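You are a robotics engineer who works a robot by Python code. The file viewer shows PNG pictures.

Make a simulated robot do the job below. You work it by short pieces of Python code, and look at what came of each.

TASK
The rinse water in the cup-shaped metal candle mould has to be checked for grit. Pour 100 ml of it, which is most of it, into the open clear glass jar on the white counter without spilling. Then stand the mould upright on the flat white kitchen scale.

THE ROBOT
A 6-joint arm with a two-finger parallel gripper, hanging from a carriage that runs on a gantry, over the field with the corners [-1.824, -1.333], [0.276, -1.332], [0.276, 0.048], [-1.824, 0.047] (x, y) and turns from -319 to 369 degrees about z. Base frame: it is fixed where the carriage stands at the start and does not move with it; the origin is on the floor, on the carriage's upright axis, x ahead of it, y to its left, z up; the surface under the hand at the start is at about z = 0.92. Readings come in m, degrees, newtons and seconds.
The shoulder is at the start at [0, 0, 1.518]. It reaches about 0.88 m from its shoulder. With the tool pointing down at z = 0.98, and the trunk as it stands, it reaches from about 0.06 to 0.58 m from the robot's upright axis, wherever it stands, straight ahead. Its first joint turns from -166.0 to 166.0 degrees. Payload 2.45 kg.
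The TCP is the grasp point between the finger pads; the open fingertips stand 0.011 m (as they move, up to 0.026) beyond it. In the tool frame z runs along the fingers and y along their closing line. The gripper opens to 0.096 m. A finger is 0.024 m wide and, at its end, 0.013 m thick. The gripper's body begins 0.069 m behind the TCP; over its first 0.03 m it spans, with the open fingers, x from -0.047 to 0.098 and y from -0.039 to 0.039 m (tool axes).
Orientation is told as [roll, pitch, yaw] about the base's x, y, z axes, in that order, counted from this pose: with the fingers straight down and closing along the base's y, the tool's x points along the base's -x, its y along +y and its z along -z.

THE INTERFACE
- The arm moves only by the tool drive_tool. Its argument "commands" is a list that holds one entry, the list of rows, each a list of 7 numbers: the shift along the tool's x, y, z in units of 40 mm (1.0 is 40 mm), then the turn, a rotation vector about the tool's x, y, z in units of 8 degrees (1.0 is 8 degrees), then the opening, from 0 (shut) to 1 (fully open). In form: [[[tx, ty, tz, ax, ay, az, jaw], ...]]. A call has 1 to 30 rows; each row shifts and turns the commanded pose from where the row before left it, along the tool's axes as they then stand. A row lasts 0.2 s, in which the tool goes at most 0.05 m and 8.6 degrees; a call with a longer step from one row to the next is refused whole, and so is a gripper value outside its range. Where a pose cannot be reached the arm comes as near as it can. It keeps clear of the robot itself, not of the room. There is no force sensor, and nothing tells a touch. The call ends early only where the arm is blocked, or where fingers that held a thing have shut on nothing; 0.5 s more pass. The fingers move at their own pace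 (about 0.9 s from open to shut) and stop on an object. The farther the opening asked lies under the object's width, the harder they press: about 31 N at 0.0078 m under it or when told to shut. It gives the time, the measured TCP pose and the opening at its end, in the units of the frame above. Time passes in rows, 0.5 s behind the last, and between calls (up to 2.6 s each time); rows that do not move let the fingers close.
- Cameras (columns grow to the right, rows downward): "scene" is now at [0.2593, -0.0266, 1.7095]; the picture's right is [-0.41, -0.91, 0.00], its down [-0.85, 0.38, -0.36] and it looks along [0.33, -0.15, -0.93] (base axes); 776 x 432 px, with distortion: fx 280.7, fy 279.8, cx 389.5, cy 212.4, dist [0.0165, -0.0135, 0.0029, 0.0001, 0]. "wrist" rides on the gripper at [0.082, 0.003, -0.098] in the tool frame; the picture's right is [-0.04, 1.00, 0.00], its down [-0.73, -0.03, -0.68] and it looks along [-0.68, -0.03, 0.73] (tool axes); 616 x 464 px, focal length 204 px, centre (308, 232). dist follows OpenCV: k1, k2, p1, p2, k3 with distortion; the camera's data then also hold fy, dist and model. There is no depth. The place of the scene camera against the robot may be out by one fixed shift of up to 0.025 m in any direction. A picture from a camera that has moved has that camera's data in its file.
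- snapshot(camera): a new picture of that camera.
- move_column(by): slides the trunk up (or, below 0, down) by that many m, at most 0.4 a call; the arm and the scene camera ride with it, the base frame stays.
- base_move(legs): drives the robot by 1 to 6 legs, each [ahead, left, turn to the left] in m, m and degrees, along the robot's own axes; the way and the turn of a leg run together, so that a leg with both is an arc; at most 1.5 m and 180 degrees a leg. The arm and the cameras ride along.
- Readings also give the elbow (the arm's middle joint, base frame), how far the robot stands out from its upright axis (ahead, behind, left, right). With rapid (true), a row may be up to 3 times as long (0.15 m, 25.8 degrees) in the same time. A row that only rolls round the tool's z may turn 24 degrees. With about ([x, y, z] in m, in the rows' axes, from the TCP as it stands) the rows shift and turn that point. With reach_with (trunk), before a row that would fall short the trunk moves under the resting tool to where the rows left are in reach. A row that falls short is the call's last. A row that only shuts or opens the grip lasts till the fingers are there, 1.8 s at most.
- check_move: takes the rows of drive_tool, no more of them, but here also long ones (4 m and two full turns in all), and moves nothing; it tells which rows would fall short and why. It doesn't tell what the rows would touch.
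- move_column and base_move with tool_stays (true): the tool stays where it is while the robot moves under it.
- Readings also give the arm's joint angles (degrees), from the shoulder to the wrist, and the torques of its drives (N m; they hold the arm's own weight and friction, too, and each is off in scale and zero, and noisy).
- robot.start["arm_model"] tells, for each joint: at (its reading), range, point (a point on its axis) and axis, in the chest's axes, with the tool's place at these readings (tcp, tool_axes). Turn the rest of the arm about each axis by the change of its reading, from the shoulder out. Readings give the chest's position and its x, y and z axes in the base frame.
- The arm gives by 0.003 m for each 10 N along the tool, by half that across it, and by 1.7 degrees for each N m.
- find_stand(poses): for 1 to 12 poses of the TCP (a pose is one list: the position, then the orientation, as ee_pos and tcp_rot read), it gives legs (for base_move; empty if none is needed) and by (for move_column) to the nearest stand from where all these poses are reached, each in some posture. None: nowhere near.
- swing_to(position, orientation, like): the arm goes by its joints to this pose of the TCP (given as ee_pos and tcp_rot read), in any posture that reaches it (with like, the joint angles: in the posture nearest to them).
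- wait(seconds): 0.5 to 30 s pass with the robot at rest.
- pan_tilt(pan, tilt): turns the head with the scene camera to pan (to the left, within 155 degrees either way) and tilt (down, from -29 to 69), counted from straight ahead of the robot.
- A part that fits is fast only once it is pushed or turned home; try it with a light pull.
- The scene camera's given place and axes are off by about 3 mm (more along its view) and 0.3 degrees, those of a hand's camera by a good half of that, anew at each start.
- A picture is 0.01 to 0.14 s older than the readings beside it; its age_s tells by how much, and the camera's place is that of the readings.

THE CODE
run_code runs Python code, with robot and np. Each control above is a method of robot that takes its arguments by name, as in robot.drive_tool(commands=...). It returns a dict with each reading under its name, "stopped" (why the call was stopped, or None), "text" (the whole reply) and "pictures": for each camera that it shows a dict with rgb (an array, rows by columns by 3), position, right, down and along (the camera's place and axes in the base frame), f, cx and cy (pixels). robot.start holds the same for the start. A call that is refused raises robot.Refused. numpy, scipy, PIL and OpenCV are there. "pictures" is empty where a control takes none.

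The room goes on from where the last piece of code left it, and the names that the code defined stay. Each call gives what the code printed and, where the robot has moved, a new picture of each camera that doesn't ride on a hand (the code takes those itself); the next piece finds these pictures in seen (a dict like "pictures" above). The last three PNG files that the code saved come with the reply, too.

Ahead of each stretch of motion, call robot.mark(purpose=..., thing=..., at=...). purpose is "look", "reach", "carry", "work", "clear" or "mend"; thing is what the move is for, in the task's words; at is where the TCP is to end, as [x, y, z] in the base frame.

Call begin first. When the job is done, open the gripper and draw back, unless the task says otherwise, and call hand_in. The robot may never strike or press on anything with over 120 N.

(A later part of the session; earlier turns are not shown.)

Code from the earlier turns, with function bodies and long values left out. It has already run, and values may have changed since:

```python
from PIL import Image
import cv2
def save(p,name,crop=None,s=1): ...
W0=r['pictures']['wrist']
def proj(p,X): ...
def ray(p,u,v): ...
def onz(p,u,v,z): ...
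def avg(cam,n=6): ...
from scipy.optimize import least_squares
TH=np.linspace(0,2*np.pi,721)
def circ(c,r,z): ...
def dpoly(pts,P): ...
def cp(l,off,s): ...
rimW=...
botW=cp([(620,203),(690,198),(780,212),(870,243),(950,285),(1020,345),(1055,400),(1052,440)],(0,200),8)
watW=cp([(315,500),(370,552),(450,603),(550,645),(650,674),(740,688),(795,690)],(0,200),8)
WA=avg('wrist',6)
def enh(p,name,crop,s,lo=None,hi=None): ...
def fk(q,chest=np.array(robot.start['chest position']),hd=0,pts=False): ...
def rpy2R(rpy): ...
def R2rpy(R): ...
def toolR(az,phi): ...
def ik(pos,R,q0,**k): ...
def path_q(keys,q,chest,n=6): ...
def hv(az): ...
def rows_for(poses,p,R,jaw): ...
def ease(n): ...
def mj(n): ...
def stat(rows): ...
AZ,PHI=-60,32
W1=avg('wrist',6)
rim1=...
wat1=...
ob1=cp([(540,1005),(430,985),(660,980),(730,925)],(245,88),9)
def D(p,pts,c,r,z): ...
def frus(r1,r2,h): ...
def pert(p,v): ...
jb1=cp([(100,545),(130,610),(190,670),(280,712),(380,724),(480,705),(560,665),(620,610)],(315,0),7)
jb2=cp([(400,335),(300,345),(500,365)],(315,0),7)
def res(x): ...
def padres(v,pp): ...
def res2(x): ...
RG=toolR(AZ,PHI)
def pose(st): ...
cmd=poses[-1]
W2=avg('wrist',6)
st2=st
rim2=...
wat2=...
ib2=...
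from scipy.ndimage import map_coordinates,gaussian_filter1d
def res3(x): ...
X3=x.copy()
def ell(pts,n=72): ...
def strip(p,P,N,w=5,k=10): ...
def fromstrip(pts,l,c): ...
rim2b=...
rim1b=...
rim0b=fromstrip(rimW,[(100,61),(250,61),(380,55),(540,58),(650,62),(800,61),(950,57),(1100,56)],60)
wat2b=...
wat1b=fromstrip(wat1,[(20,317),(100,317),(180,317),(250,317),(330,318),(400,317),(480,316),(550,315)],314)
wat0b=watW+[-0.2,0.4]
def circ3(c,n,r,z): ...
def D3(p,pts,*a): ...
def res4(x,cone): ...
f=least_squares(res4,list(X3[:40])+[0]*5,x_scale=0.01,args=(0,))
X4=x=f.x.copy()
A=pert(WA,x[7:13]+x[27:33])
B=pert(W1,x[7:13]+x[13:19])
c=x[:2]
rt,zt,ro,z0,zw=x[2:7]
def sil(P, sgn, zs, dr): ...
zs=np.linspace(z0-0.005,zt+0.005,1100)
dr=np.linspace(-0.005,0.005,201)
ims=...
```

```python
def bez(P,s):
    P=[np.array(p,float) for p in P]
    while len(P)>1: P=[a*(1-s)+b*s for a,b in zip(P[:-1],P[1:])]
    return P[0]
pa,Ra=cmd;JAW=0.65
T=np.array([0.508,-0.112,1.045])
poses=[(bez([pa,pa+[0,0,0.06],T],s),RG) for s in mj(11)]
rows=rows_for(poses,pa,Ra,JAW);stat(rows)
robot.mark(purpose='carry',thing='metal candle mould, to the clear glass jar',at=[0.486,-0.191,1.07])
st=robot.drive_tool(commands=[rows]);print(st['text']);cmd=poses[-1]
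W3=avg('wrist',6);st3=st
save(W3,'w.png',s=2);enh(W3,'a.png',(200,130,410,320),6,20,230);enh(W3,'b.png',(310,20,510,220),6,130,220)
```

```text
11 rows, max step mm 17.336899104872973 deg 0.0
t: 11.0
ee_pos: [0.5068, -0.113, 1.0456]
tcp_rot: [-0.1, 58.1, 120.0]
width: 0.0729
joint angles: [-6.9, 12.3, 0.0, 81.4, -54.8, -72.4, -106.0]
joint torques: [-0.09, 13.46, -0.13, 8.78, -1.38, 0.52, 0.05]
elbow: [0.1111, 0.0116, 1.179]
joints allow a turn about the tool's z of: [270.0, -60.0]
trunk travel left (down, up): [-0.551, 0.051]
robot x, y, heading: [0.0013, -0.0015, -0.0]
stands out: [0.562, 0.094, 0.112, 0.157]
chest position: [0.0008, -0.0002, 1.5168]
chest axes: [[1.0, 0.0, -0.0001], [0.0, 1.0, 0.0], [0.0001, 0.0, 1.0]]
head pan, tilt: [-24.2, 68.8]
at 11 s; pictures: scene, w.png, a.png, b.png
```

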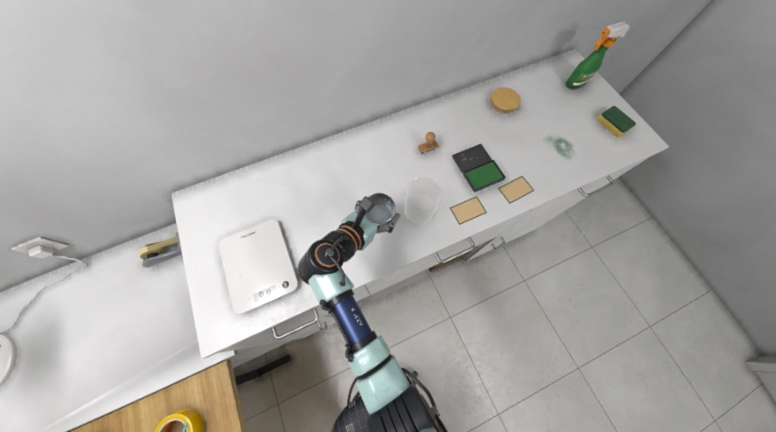

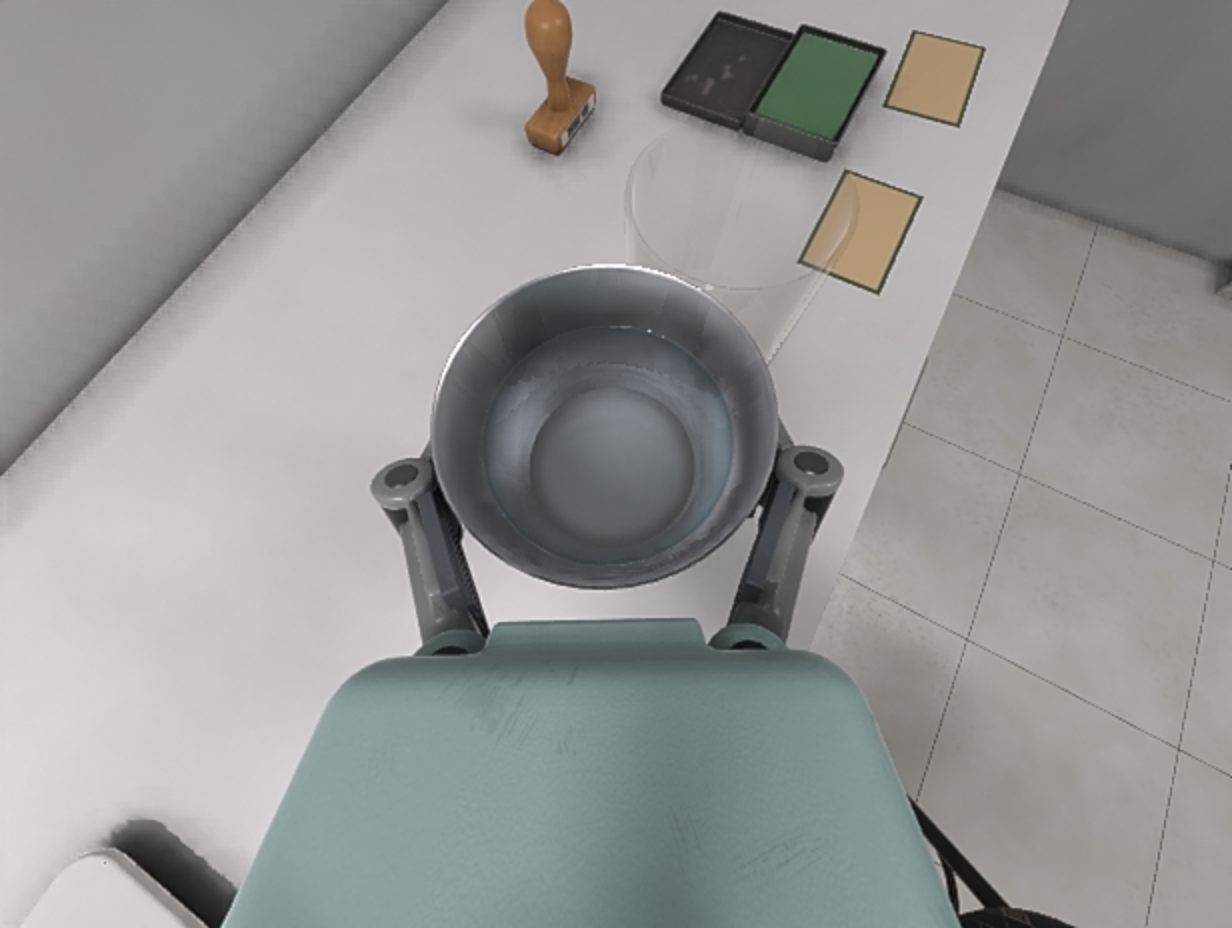

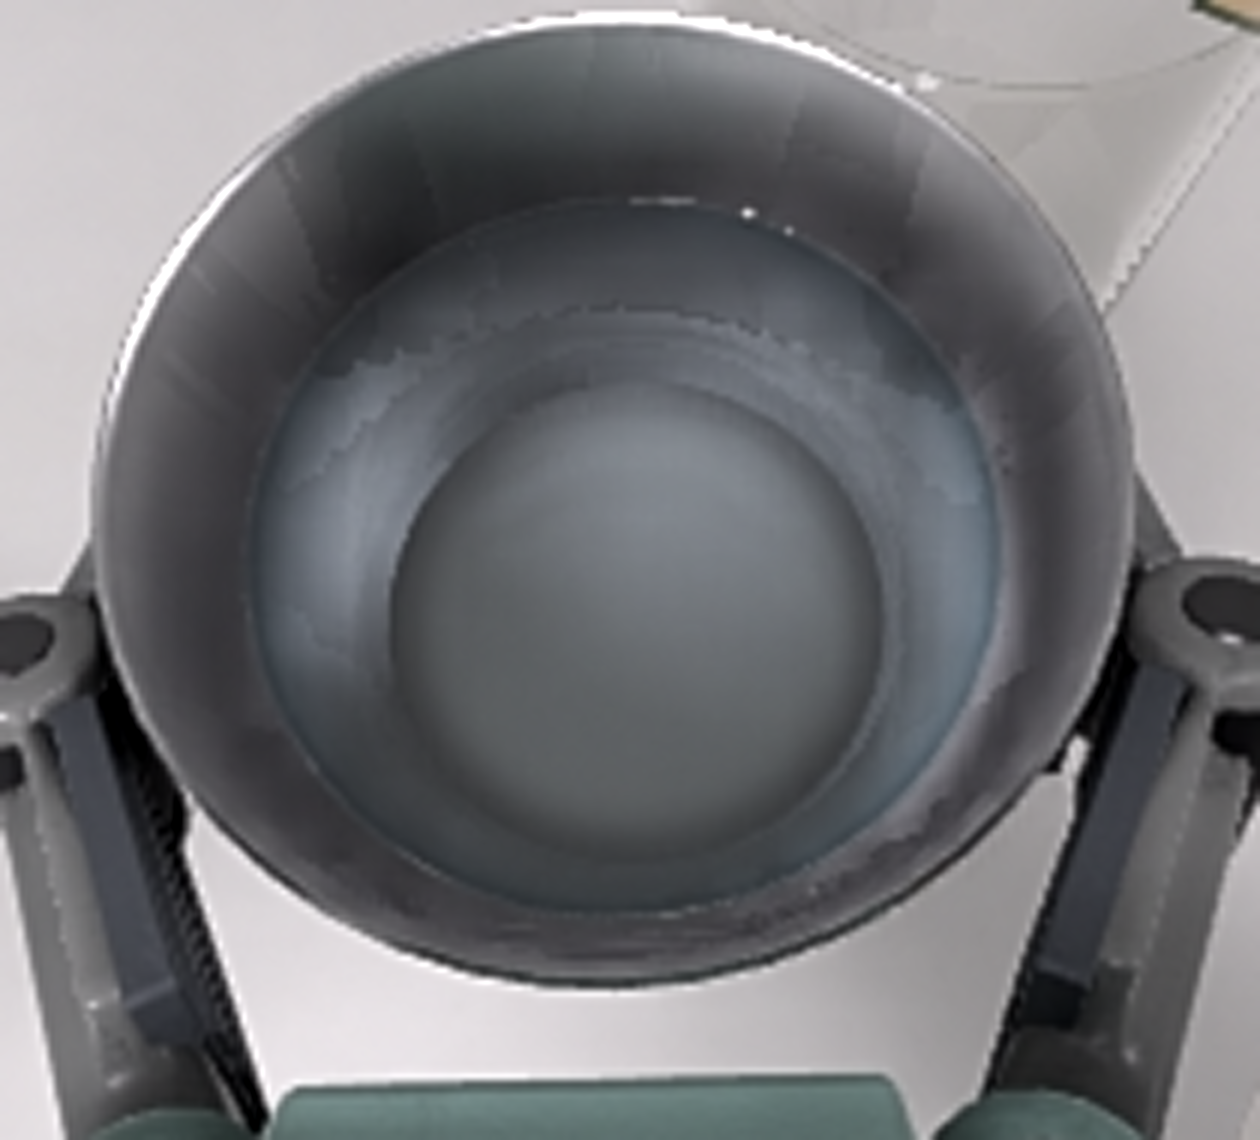

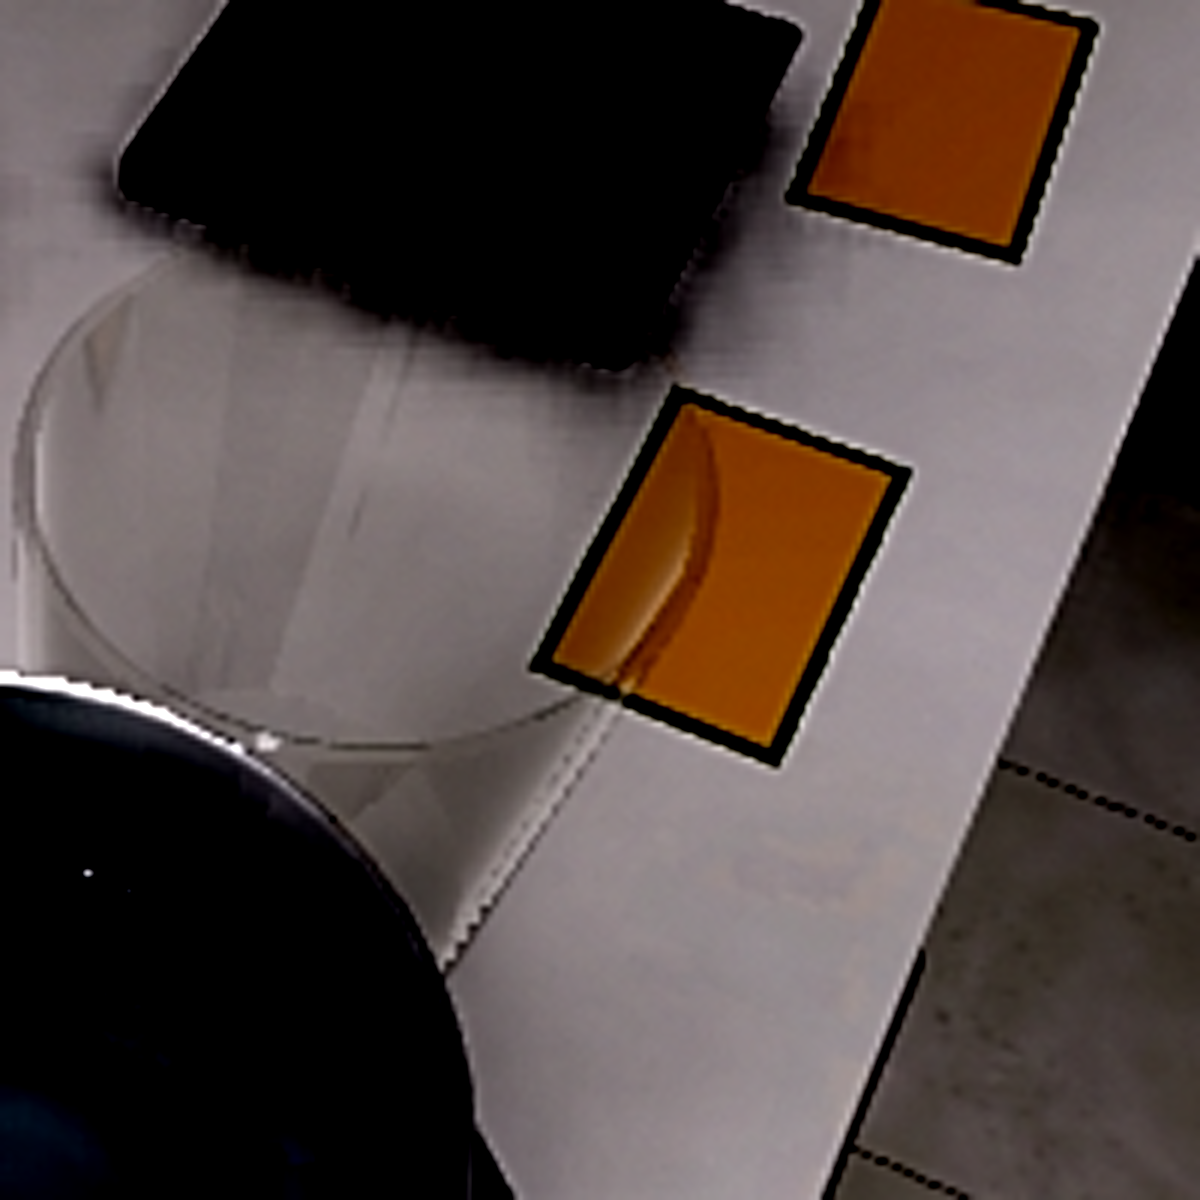

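```python
card={1:cp([(718,275),(1037,380),(1193,50)],(315,0),7),2:cp([(806,240),(1196,363)],(325,0),6),3:cp([(528,668),(779,768),(914,467)],(310,20),6)}
jr3=cp([(22,490),(35,415),(80,335),(150,275),(45,560),(100,640),(180,705),(270,740),(370,747),(470,738),(560,712),(660,640),(700,560),(708,490),(695,420)],(310,20),6)
jo2=cp([(92,550),(125,630),(190,695),(280,745),(370,770),(450,774),(540,760),(620,728),(400,310),(300,322),(520,328),(620,385)],(325,0),6)
ji2=cp([(400,258),(300,275),(200,325),(130,400),(100,490),(120,590),(190,670),(300,728),(430,748),(550,735),(650,685),(720,610),(747,530),(725,430),(650,345),(530,278)],(325,0),6)
ji1=cp([(380,294),(280,307),(190,350),(125,425),(107,510),(135,590),(210,660),(300,692),(400,698),(500,675),(590,615),(645,510),(615,415),(550,345),(470,308)],(315,0),7)
def res5(x):
    z0=x[5];B=pert(W1,x[7:13]+x[13:19]);C=pert(W2,x[7:13]+x[33:39]);E=pert(W3,x[7:13]+x[45:51])
    K=np.c_[x[51:57].reshape(3,2),[z0+0.0003]*3];j=x[57:59];jo,ji,jz,jrt,jzt=x[59:64]
    return np.r_[res4(x[:45],0),x[45:48]/0.0005,x[48:51]/0.0015,
      *[((proj(P,K[:len(card[i])])-card[i])/0.4).ravel() for i,P in((1,B),(2,C),(3,E))],
      np.r_[D(B,np.r_[jb1[1:-1],jb2],j,jo,z0),D(C,jo2,j,jo,z0),D(B,ji1,j,ji,jz),D(C,ji2,j,ji,jz),D(E,jr3,j,jrt,jzt)]/0.6]
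f=least_squares(res5,list(X4)+[0]*6+[0.47,-0.31,0.41,-0.31,0.41,-0.39,0.517,-0.245,0.047,0.045,0.927,0.047,1.025],x_scale=0.01)
X5=x=f.x.copy();sd=np.sqrt(np.diag(np.linalg.inv(f.jac.T@f.jac)));print(x[:13].round(4),x[39:45].round(4),sd[:7].round(4),f.cost);print('jar',x[57:].round(4),sd[57:].round(4))
from scipy.optimize import brentq
def vol(th,rt,rb,H,head=0):
    z=(np.arange(600)+.5)/600*H;r=rb+(rt-rb)*z/H;t=np.radians(th)
    s=rt-((H-z)*np.cos(t)+head)/np.sin(t);u=np.clip(s/r,-1,1)
    return (r*r*(np.arccos(u)-u*np.sqrt(1-u*u))).sum()*H/600*1e6
rt,zt,ro,z0,zw=x[2:7]
for k in (0.985,1,1.015):
  for tb in (0.0012,0.004):
    Rt_=(rt-0.0005)*k;H=(zt-z0-tb)*k;Rb=Rt_-0.163*H;hw=(zw-z0-tb)*k;V0=frus(Rb,Rb+0.163*hw,hw)
    print(k,tb,'V0',round(V0,1),'start',round(brentq(lambda t:vol(t,Rt_,Rb,H)-V0,5,80),1),'100ml at',round(brentq(lambda t:vol(t,Rt_,Rb,H)-V0+100,5,85),1),[round(V0-vol(t,Rt_,Rb,H),1) for t in (50,55,60,63,66,70)],'1mm head',round(vol(62,Rt_,Rb,H,0.001)-vol(62,Rt_,Rb,H),1))
```

```text
[ 0.5172 -0.0818  0.0393  0.9787  0.031   0.9202  0.9595  0.0017  0.0013  0.0025  0.0009 -0.0014  0.0028] [ 0.0347  0.0006  0.0005  0.0002 -0.0028  0.006 ] [0.0006 0.0008 0.0002 0.001  0.0003 0.0011 0.0011] 49.87473805179214
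jar [ 0.5168 -0.2383  0.0452  0.046   0.926   0.0474  1.024 ] [0.0006 0.0014 0.0003 0.0003 0.0011 0.0004 0.001 ]
0.985 0.0012 V0 121.8 start 27.3 100ml at 61.6 [np.float64(73.5), np.float64(86.3), np.float64(97.0), np.float64(102.6), np.float64(107.5), np.float64(113.0)] 1mm head 2.9
0.985 0.004 V0 114.4 start 27.3 100ml at 64.8 [np.float64(71.1), np.float64(82.6), np.float64(92.3), np.float64(97.2), np.float64(101.6), np.float64(106.6)] 1mm head 2.7
1 0.0012 V0 127.5 start 27.3 100ml at 59.3 [np.float64(76.9), np.float64(90.3), np.float64(101.5), np.float64(107.3), np.float64(112.4), np.float64(118.3)] 1mm head 3.0
1 0.004 V0 119.7 start 27.3 100ml at 61.9 [np.float64(74.4), np.float64(86.5), np.float64(96.6), np.float64(101.7), np.float64(106.3), np.float64(111.5)] 1mm head 2.8
1.015 0.0012 V0 133.3 start 27.3 100ml at 57.3 [np.float64(80.4), np.float64(94.4), np.float64(106.2), np.float64(112.2), np.float64(117.6), np.float64(123.7)] 1mm head 3.1
1.015 0.004 V0 125.2 start 27.3 100ml at 59.5 [np.float64(77.8), np.float64(90.4), np.float64(101.0), np.float64(106.4), np.float64(111.2), np.float64(116.6)] 1mm head 2.9
at 11 s; pictures: none, as the robot has not moved
```

```python
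p2,R2=pose(st2);x=X5
rimc_t=R2.T@(np.r_[x[:2]+x[40:42],x[3]+x[42]]-p2);h=hv(AZ);Z=np.array([0,0,1.])
up_t=RG.T@Z;h_t=RG.T@h;lip_t=rimc_t+0.0388*h_t;print(rimc_t,lip_t)
J=np.array([0.517,-0.240,1.024])
a=np.linspace(0,2*np.pi,90)
body=np.vstack([rimc_t-d*up_t+(0.0398-0.16*d)*(np.cos(a)[:,None]*h_t+np.sin(a)[:,None]*np.array([0,1,0])) for d in np.linspace(0,0.059,30)]+[rimc_t-0.059*up_t+r*(np.cos(a)[:,None]*h_t+np.sin(a)[:,None]*np.array([0,1,0])) for r in (0.01,0.02,0.025)])
fing=np.array([[xx,s*yy,zz] for xx in(-.012,0,.012) for s in(-1,1) for yy in(.036,.043,.052) for zz in np.linspace(-.04,.022,12)])
ring=circ(J,0.0475,J[2])[::3]
from scipy.spatial import cKDTree
kd=cKDTree(ring)
def clear(p,R): return round(kd.query(body@R.T+p)[0].min()-0.0015,4),round(kd.query(fing@R.T+p)[0].min()-0.0015,4)
def pourpose(th):
    R=toolR(AZ,PHI+th);zl=np.interp(th,[0,20,27,35,42,50,58,66],[0.072,0.063,0.058,0.050,0.042,0.033,0.027,0.022])
    return J-0.014*h+zl*Z-R@lip_t,R
for th in (0,10,20,27,35,42,50,58,62,66):
    p,R=pourpose(th);print(th,p.round(4),clear(p,R))
pa,Ra=cmd;pa=(pa+pose(st3)[0])/2
pb,Rb=pourpose(21)
poses=[(bez([pa,pa+[-0.004,-0.015,0.035],pb+[0.004,0.02,0.002],pb],s),toolR(AZ,PHI+21*s**2)) for s in mj(14)]
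print([min(clear(*q)) for q in poses])
rowsA=rows_for(poses,pa,Ra,JAW);stat(rowsA);posesA=poses
print(robot.check_move(commands=[rows_for(poses+[pourpose(t) for t in range(25,68,4)],pa,Ra,JAW)])['text'])
```

```text
[ 0.0250648  -0.00156325 -0.0205529 ] [ 0.04562567 -0.00156325  0.01235136]
0 [ 0.4913 -0.1986  1.0639] (np.float64(0.0115), np.float64(0.0167))
10 [ 0.4888 -0.1943  1.0659] (np.float64(0.0109), np.float64(0.019))
20 [ 0.4869 -0.1909  1.0686] (np.float64(0.0098), np.float64(0.0241))
27 [ 0.4859 -0.1893  1.0691] (np.float64(0.0078), np.float64(0.0271))
35 [ 0.4852 -0.1881  1.0675] (np.float64(0.0082), np.float64(0.0262))
42 [ 0.485  -0.1877  1.0653] (np.float64(0.0092), np.float64(0.0233))
50 [ 0.4852 -0.188   1.0629] (np.float64(0.0086), np.float64(0.0197))
58 [ 0.4858 -0.1891  1.0634] (np.float64(0.0093), np.float64(0.0192))
62 [ 0.4863 -0.19    1.064 ] (np.float64(0.0099), np.float64(0.0194))
66 [ 0.4869 -0.191   1.0646] (np.float64(0.0102), np.float64(0.0195))
[np.float64(0.0457), np.float64(0.0459), np.float64(0.0466), np.float64(0.0457), np.float64(0.0404), np.float64(0.0338), np.float64(0.0264), np.float64(0.0195), np.float64(0.0144), np.float64(0.0116), np.float64(0.0103), np.float64(0.0097), np.float64(0.0095), np.float64(0.0095)]
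14 rows, max step mm 12.480998394466198 deg 3.53631433546634
every row is in reach
at 11 s; pictures: scene
```

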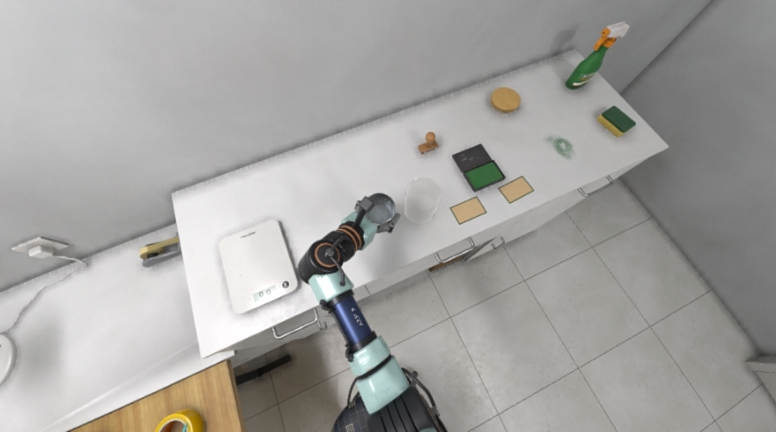

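```python
robot.mark(purpose='carry',thing='metal candle mould, to the clear glass jar',at=[float(v) for v in pb])
st=robot.drive_tool(commands=[rowsA]);print(st['text']);cmd=posesA[-1];print(cmd[0],R2rpy(cmd[1]))
W4=avg('wrist',6);st4=st;S4=avg('scene',6)
save(W4,'w.png',s=2);enh(W4,'a.png',(200,130,410,320),6,20,230);enh(S4,'b.png',(370,168,452,242),12,60,230)
```

```text
t: 14.6
ee_pos: [0.4882, -0.1895, 1.0687]
tcp_rot: [-0.2, 36.8, 120.2]
width: 0.0729
joint angles: [10.2, 15.1, 0.0, 93.2, -27.2, -83.2, -133.3]
joint torques: [-0.21, 15.09, 0.06, 9.02, -0.81, 0.85, -0.01]
elbow: [0.1252, -0.0239, 1.1857]
joints allow a turn about the tool's z of: [300.0, -40.0]
trunk travel left (down, up): [-0.551, 0.051]
robot x, y, heading: [0.0013, -0.0015, -0.0]
stands out: [0.54, 0.094, 0.101, 0.233]
chest position: [0.0008, -0.0002, 1.5168]
chest axes: [[1.0, 0.0, -0.0001], [0.0, 1.0, 0.0], [0.0001, 0.0, 1.0]]
head pan, tilt: [-24.2, 68.8]
[ 0.48671043 -0.19066342  1.06869174] [  0.  37. 120.]
at 15 s; pictures: scene, w.png, a.png, b.png
```

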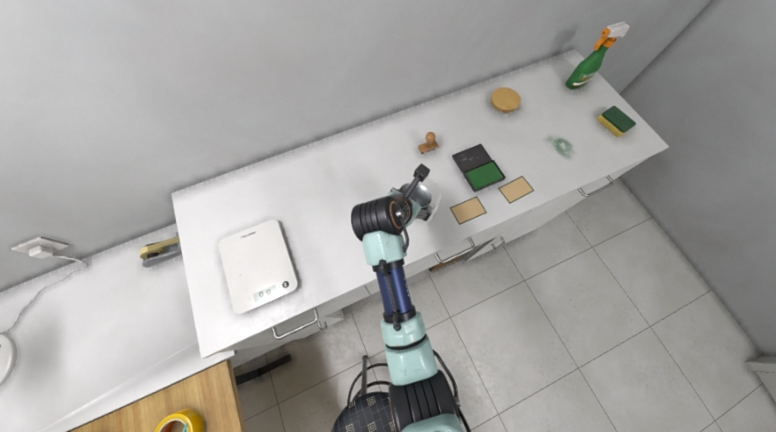

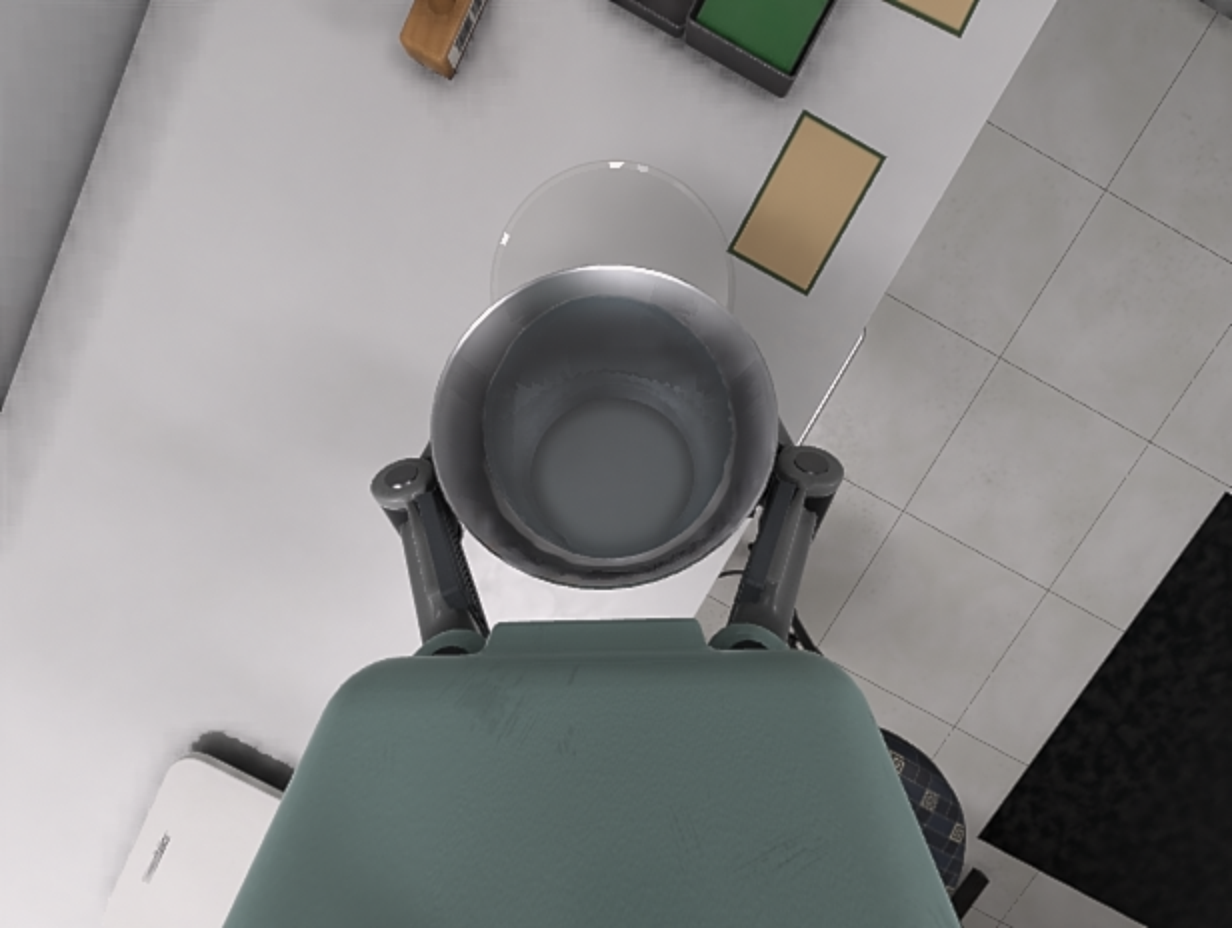

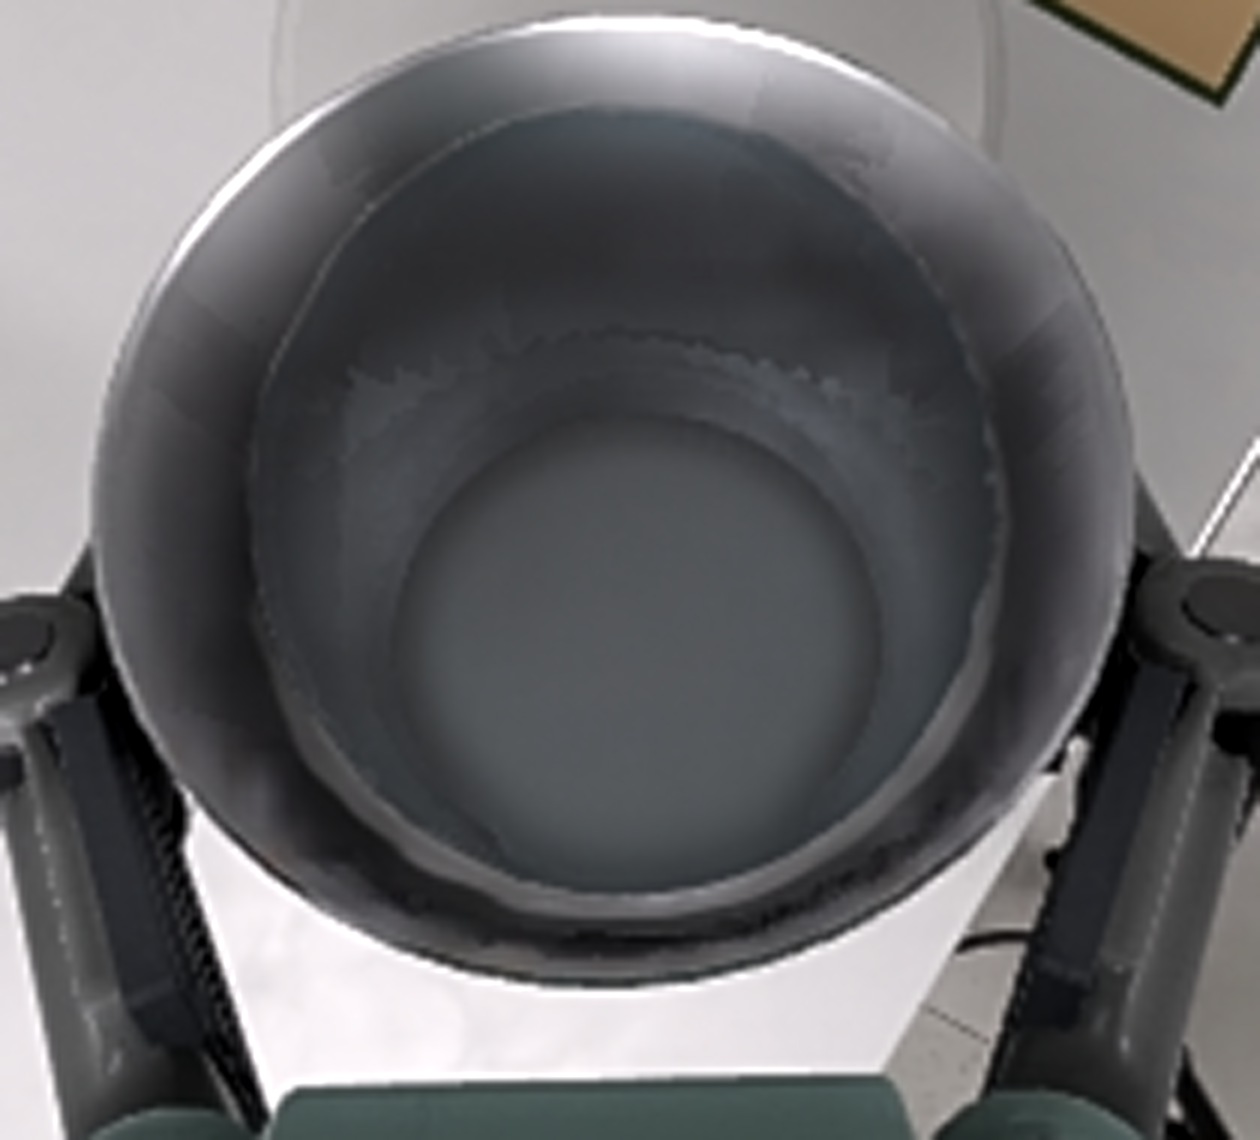

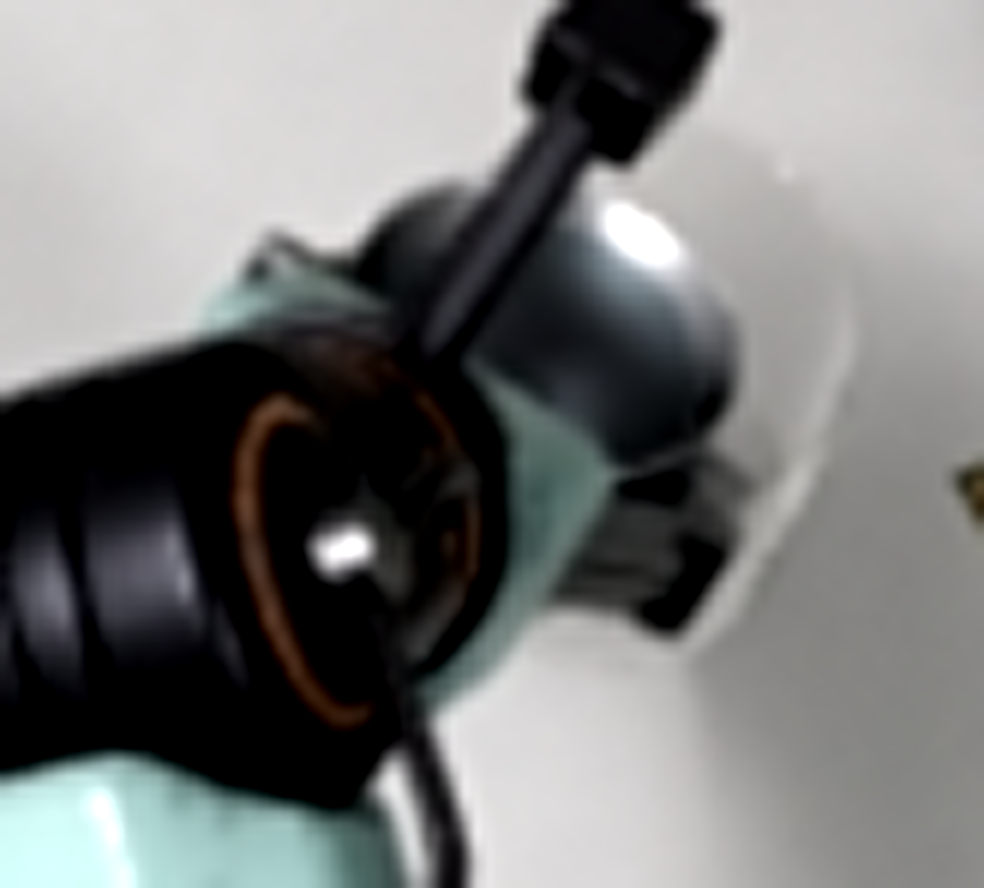

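```python
wat4=cp([(620,105),(520,118),(430,160),(350,225),(290,335),(255,460),(262,600),(310,720),(390,820),(500,875),(620,895),(740,875),(840,820),(930,720),(985,590),(995,470),(965,360),(910,255),(830,175),(730,120)],(200,130),6)
x=X5;C=pert(W2,x[7:13]+x[33:39]);RC=np.r_[x[:2]+x[40:42],x[3]+x[42]];lat=np.cross(Z,h)
RT=x[2]-0.0005;SL=0.163
def outline(th,d0,inset,roll=0,H=0.056):
    # water plane meets the axis d0 under the rim; mould frame as at the grasp
    t=np.tan(np.radians(th))*np.cos(TH)+roll*np.sin(TH)
    d=(d0-t*(RT-inset))/(1-t*SL);d=np.minimum(d,H);r=RT-inset-SL*d
    return RC+r[:,None]*(np.cos(TH)[:,None]*h+np.sin(TH)[:,None]*lat)-d[:,None]*Z
def Vd(th,d0,H=0.056):
    t=np.radians(th);return vol(th,RT,RT-SL*H,H,RT*np.sin(t)-d0*np.cos(t))
for pts,th in((wat2b,0.01),(wat4,21.3)):
    g=least_squares(lambda y:dpoly(pts,proj(C,outline(th,*y))),[0.019,0.0005,0],x_scale=0.01);print(g.x.round(4),np.abs(g.fun).mean().round(2),Vd(th,g.x[0]))
    for ins in (0,0.001):
        g=least_squares(lambda y:dpoly(pts,proj(C,outline(y[0],y[1],ins,y[2]))),[th,0.019,0],x_scale=[10,0.01,.1]);print('  ',ins,g.x.round(4),np.abs(g.fun).mean().round(2),Vd(abs(g.x[0]),g.x[1]))
F=pert(W4,x[7:13]);jr4=np.array([(494,285),(505,238),(545,185),(616,164),(643,168),(700,203),(729,260),(732,295)])/2
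g=least_squares(lambda y:D(F,jr4,y[:2],0.0474,y[2]),[0.517,-0.24,1.024],x_scale=0.01);print('jar',g.x.round(4),g.fun.round(1))
p4,R4=pose(st4);print('lip',p4+R4@lip_t)
```

```text
[ 0.0187  0.0012 -0.0012] 0.15 125.68215122517383
   0 [3.2569 0.0219 0.0076] 0.52 113.11236232204978
   0.001 [0.542  0.0193 0.0004] 0.19 123.44269504239853
[0.0218 0.0009 0.0186] 0.48 115.24827059775015
   0 [22.5767  0.024   0.0231] 0.64 107.19469908067637
   0.001 [20.4358  0.0211  0.0173] 0.45 117.78542618295735
jar [ 0.516  -0.2395  1.0246] [-0.  -0.4  0.6 -0.1 -0.2 -0.1 -0.   0.2]
lip [ 0.51168567 -0.226659    1.08614516]
at 15 s; pictures: none, as the robot has not moved
```

```python
W4b=avg('wrist',8)
enh(W4b,'a.png',(200,130,410,320),6,20,170)
print(np.abs(W4b['rgb']-W4['rgb'])[130:300,210:400].mean())
```

```text
1.7779910560715513
at 15 s; pictures: a.png
```

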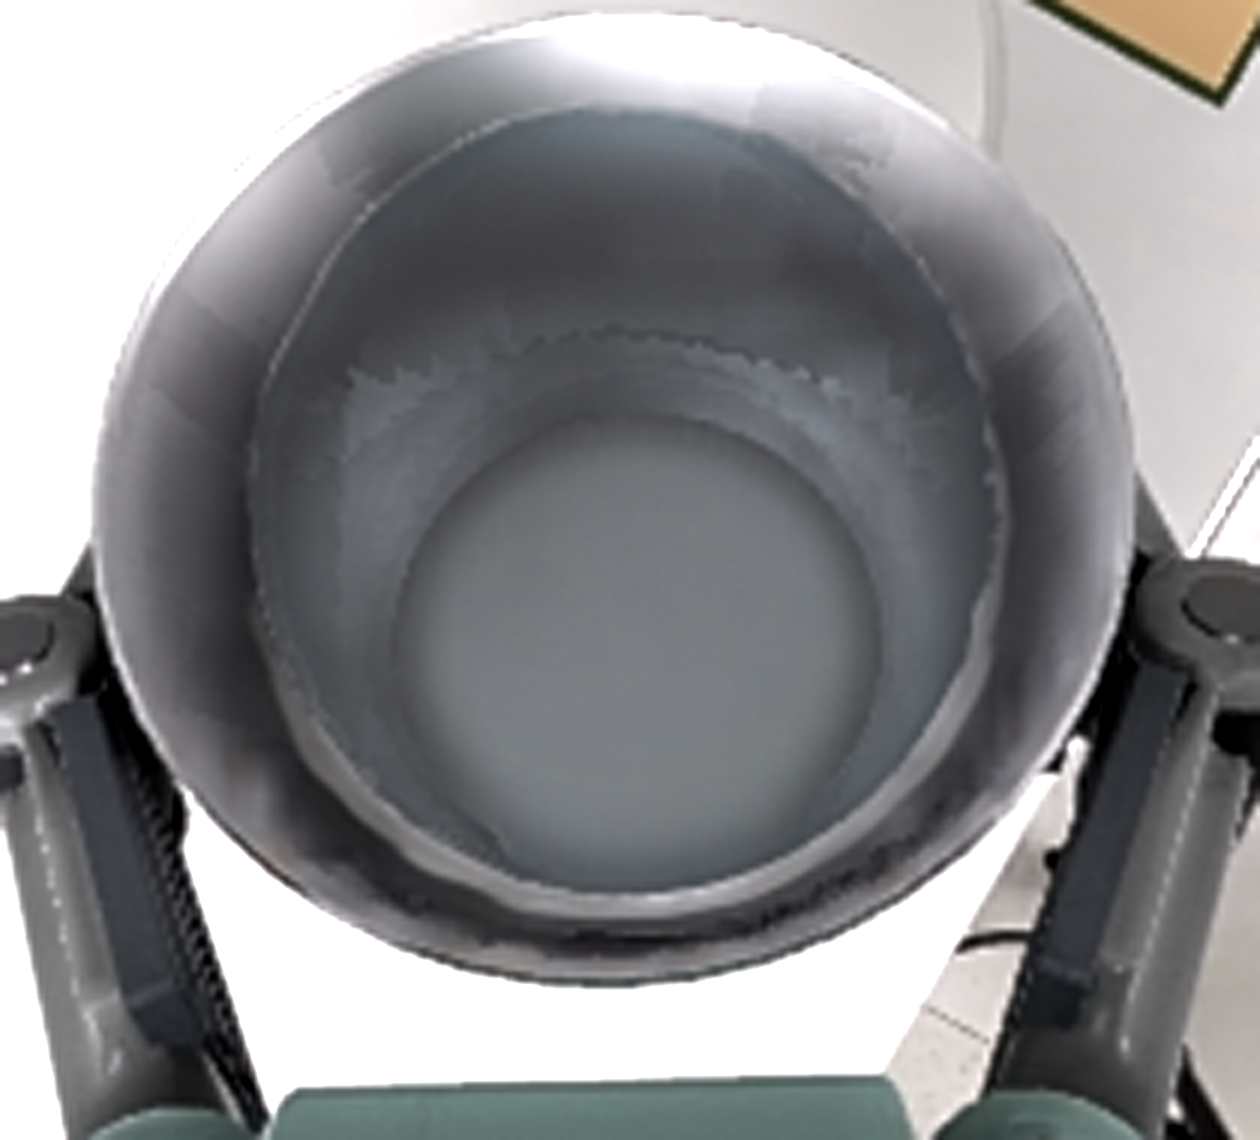

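```python
def trap(n,a=4,b=5):
    v=np.minimum(1,np.minimum((np.arange(n)+.5)/a,(n-np.arange(n)-.5)/b));return np.cumsum(v)/v.sum()
pa,Ra=cmd;pa=(pa+p4)/2
poses=[pourpose(21+39*s) for s in trap(26)];poses+=[poses[-1]]*4
rows=rows_for(poses,pa,Ra,JAW);stat(rows)
robot.mark(purpose='work',thing='pour 100 ml of rinse water from the mould into the glass jar',at=[float(v) for v in poses[-1][0]])
st=robot.drive_tool(commands=[rows]);print(st['text']);cmd=poses[-1];print(cmd[0],R2rpy(cmd[1]))
W5=avg('wrist',1);st5=st
save(W5,'w.png',s=2);enh(W5,'a.png',(200,130,410,320),6,20,200)
```

```text
30 rows, max step mm 0.9379478257675675 deg 1.813953488372098
t: 21.2
ee_pos: [0.487, -0.1896, 1.0626]
tcp_rot: [-0.2, -1.7, 120.1]
width: 0.0729
joint angles: [21.8, 33.3, 0.0, 71.8, 1.2, -106.4, -141.6]
joint torques: [-0.87, 18.97, -0.26, 7.68, 0.09, 0.06, 0.17]
elbow: [0.2115, -0.0817, 1.2419]
joints allow a turn about the tool's z of: [310.0, -30.0]
trunk travel left (down, up): [-0.551, 0.051]
robot x, y, heading: [0.0013, -0.0015, -0.0]
stands out: [0.549, 0.094, 0.101, 0.293]
chest position: [0.0009, -0.0002, 1.5168]
chest axes: [[1.0, 0.0, -0.0001], [0.0, 1.0, 0.0], [0.0001, 0.0, 1.0]]
head pan, tilt: [-24.2, 68.8]
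[ 0.48606278 -0.18954166  1.06368615] [  0.  -2. 120.]
at 22 s; pictures: scene, w.png, a.png
```

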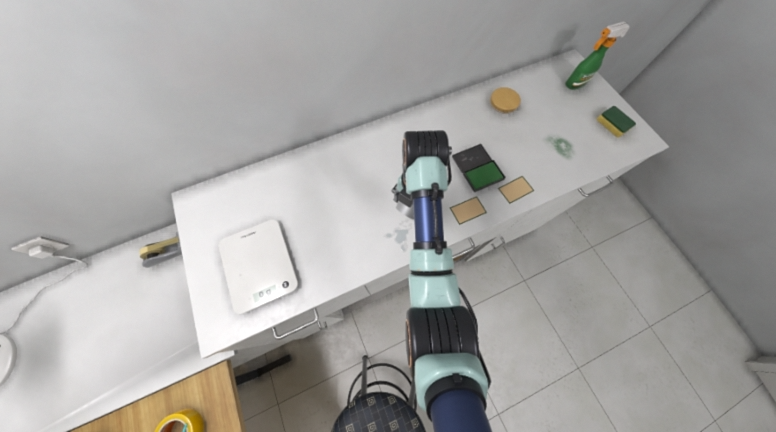

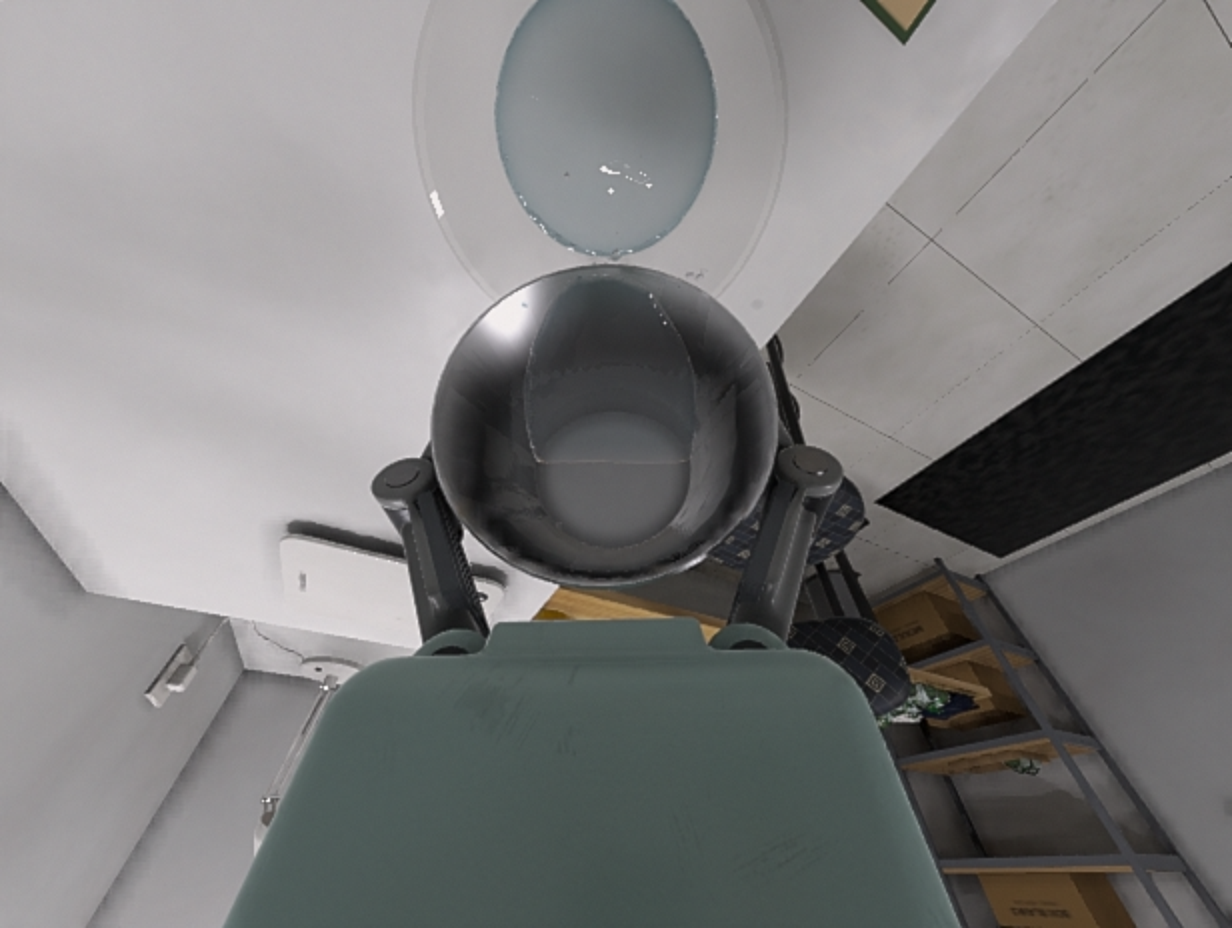

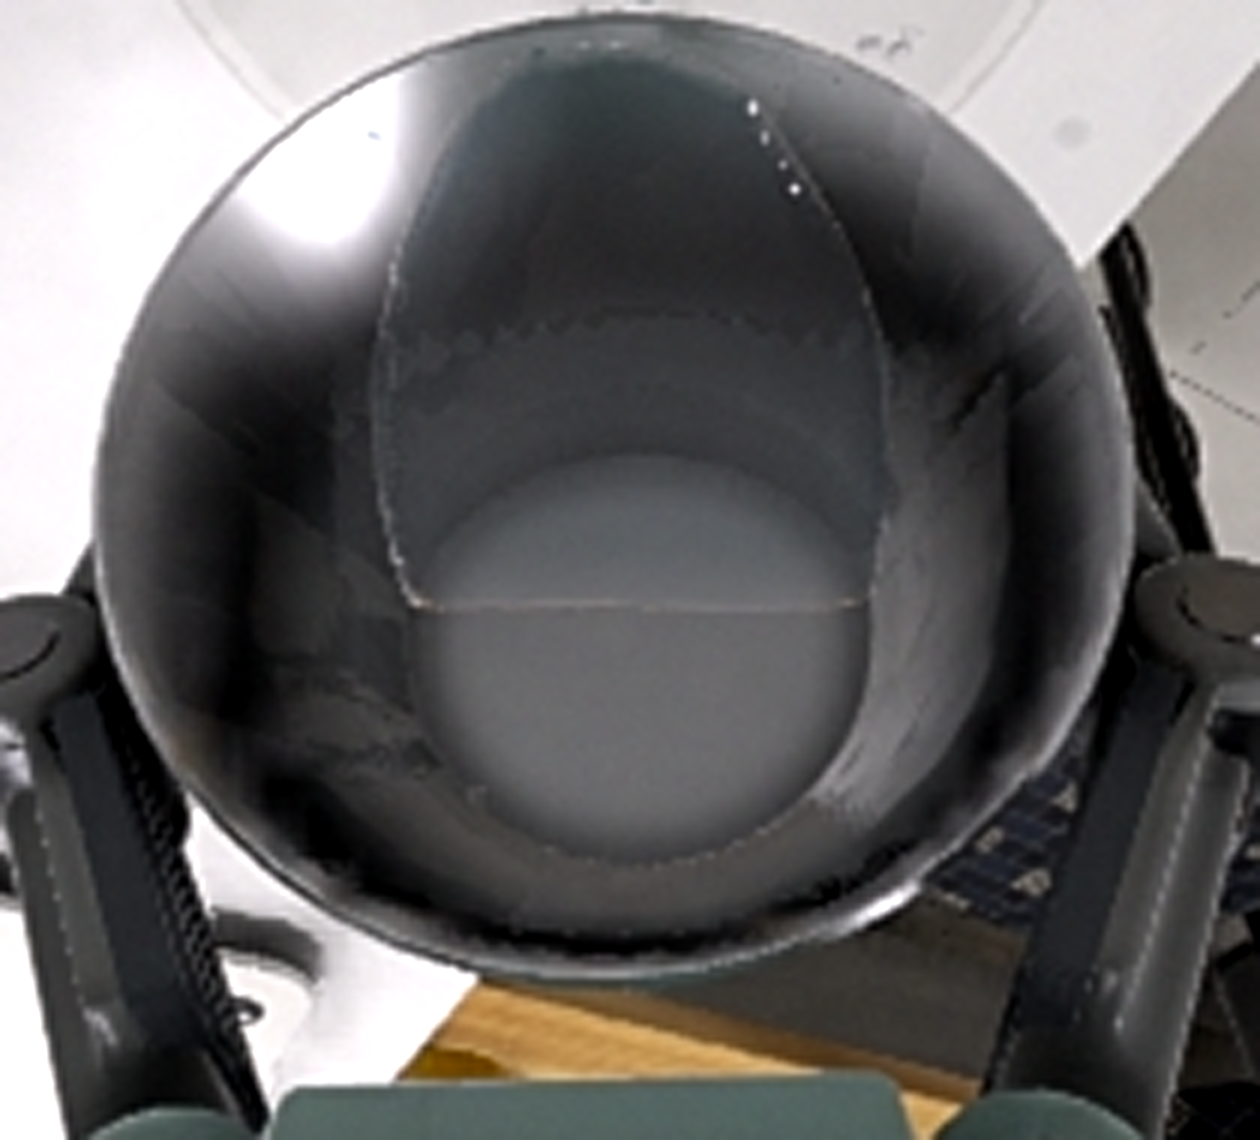

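```python
S5=avg('scene',6);W5b=avg('wrist',6)
enh(S5,'a.png',(370,195,440,265),14,130,230)
save(W5b,'w.png',(190,0,430,310),4)
for uv in [(400,237),(388,235),(405,247),(407,225)]:print(onz(S5,*uv,0.92).round(3))
```

```text
[ 0.456 -0.149  0.92 ]
[ 0.476 -0.119  0.92 ]
[ 0.423 -0.149  0.92 ]
[ 0.481 -0.183  0.92 ]
at 26 s; pictures: a.png, w.png
```

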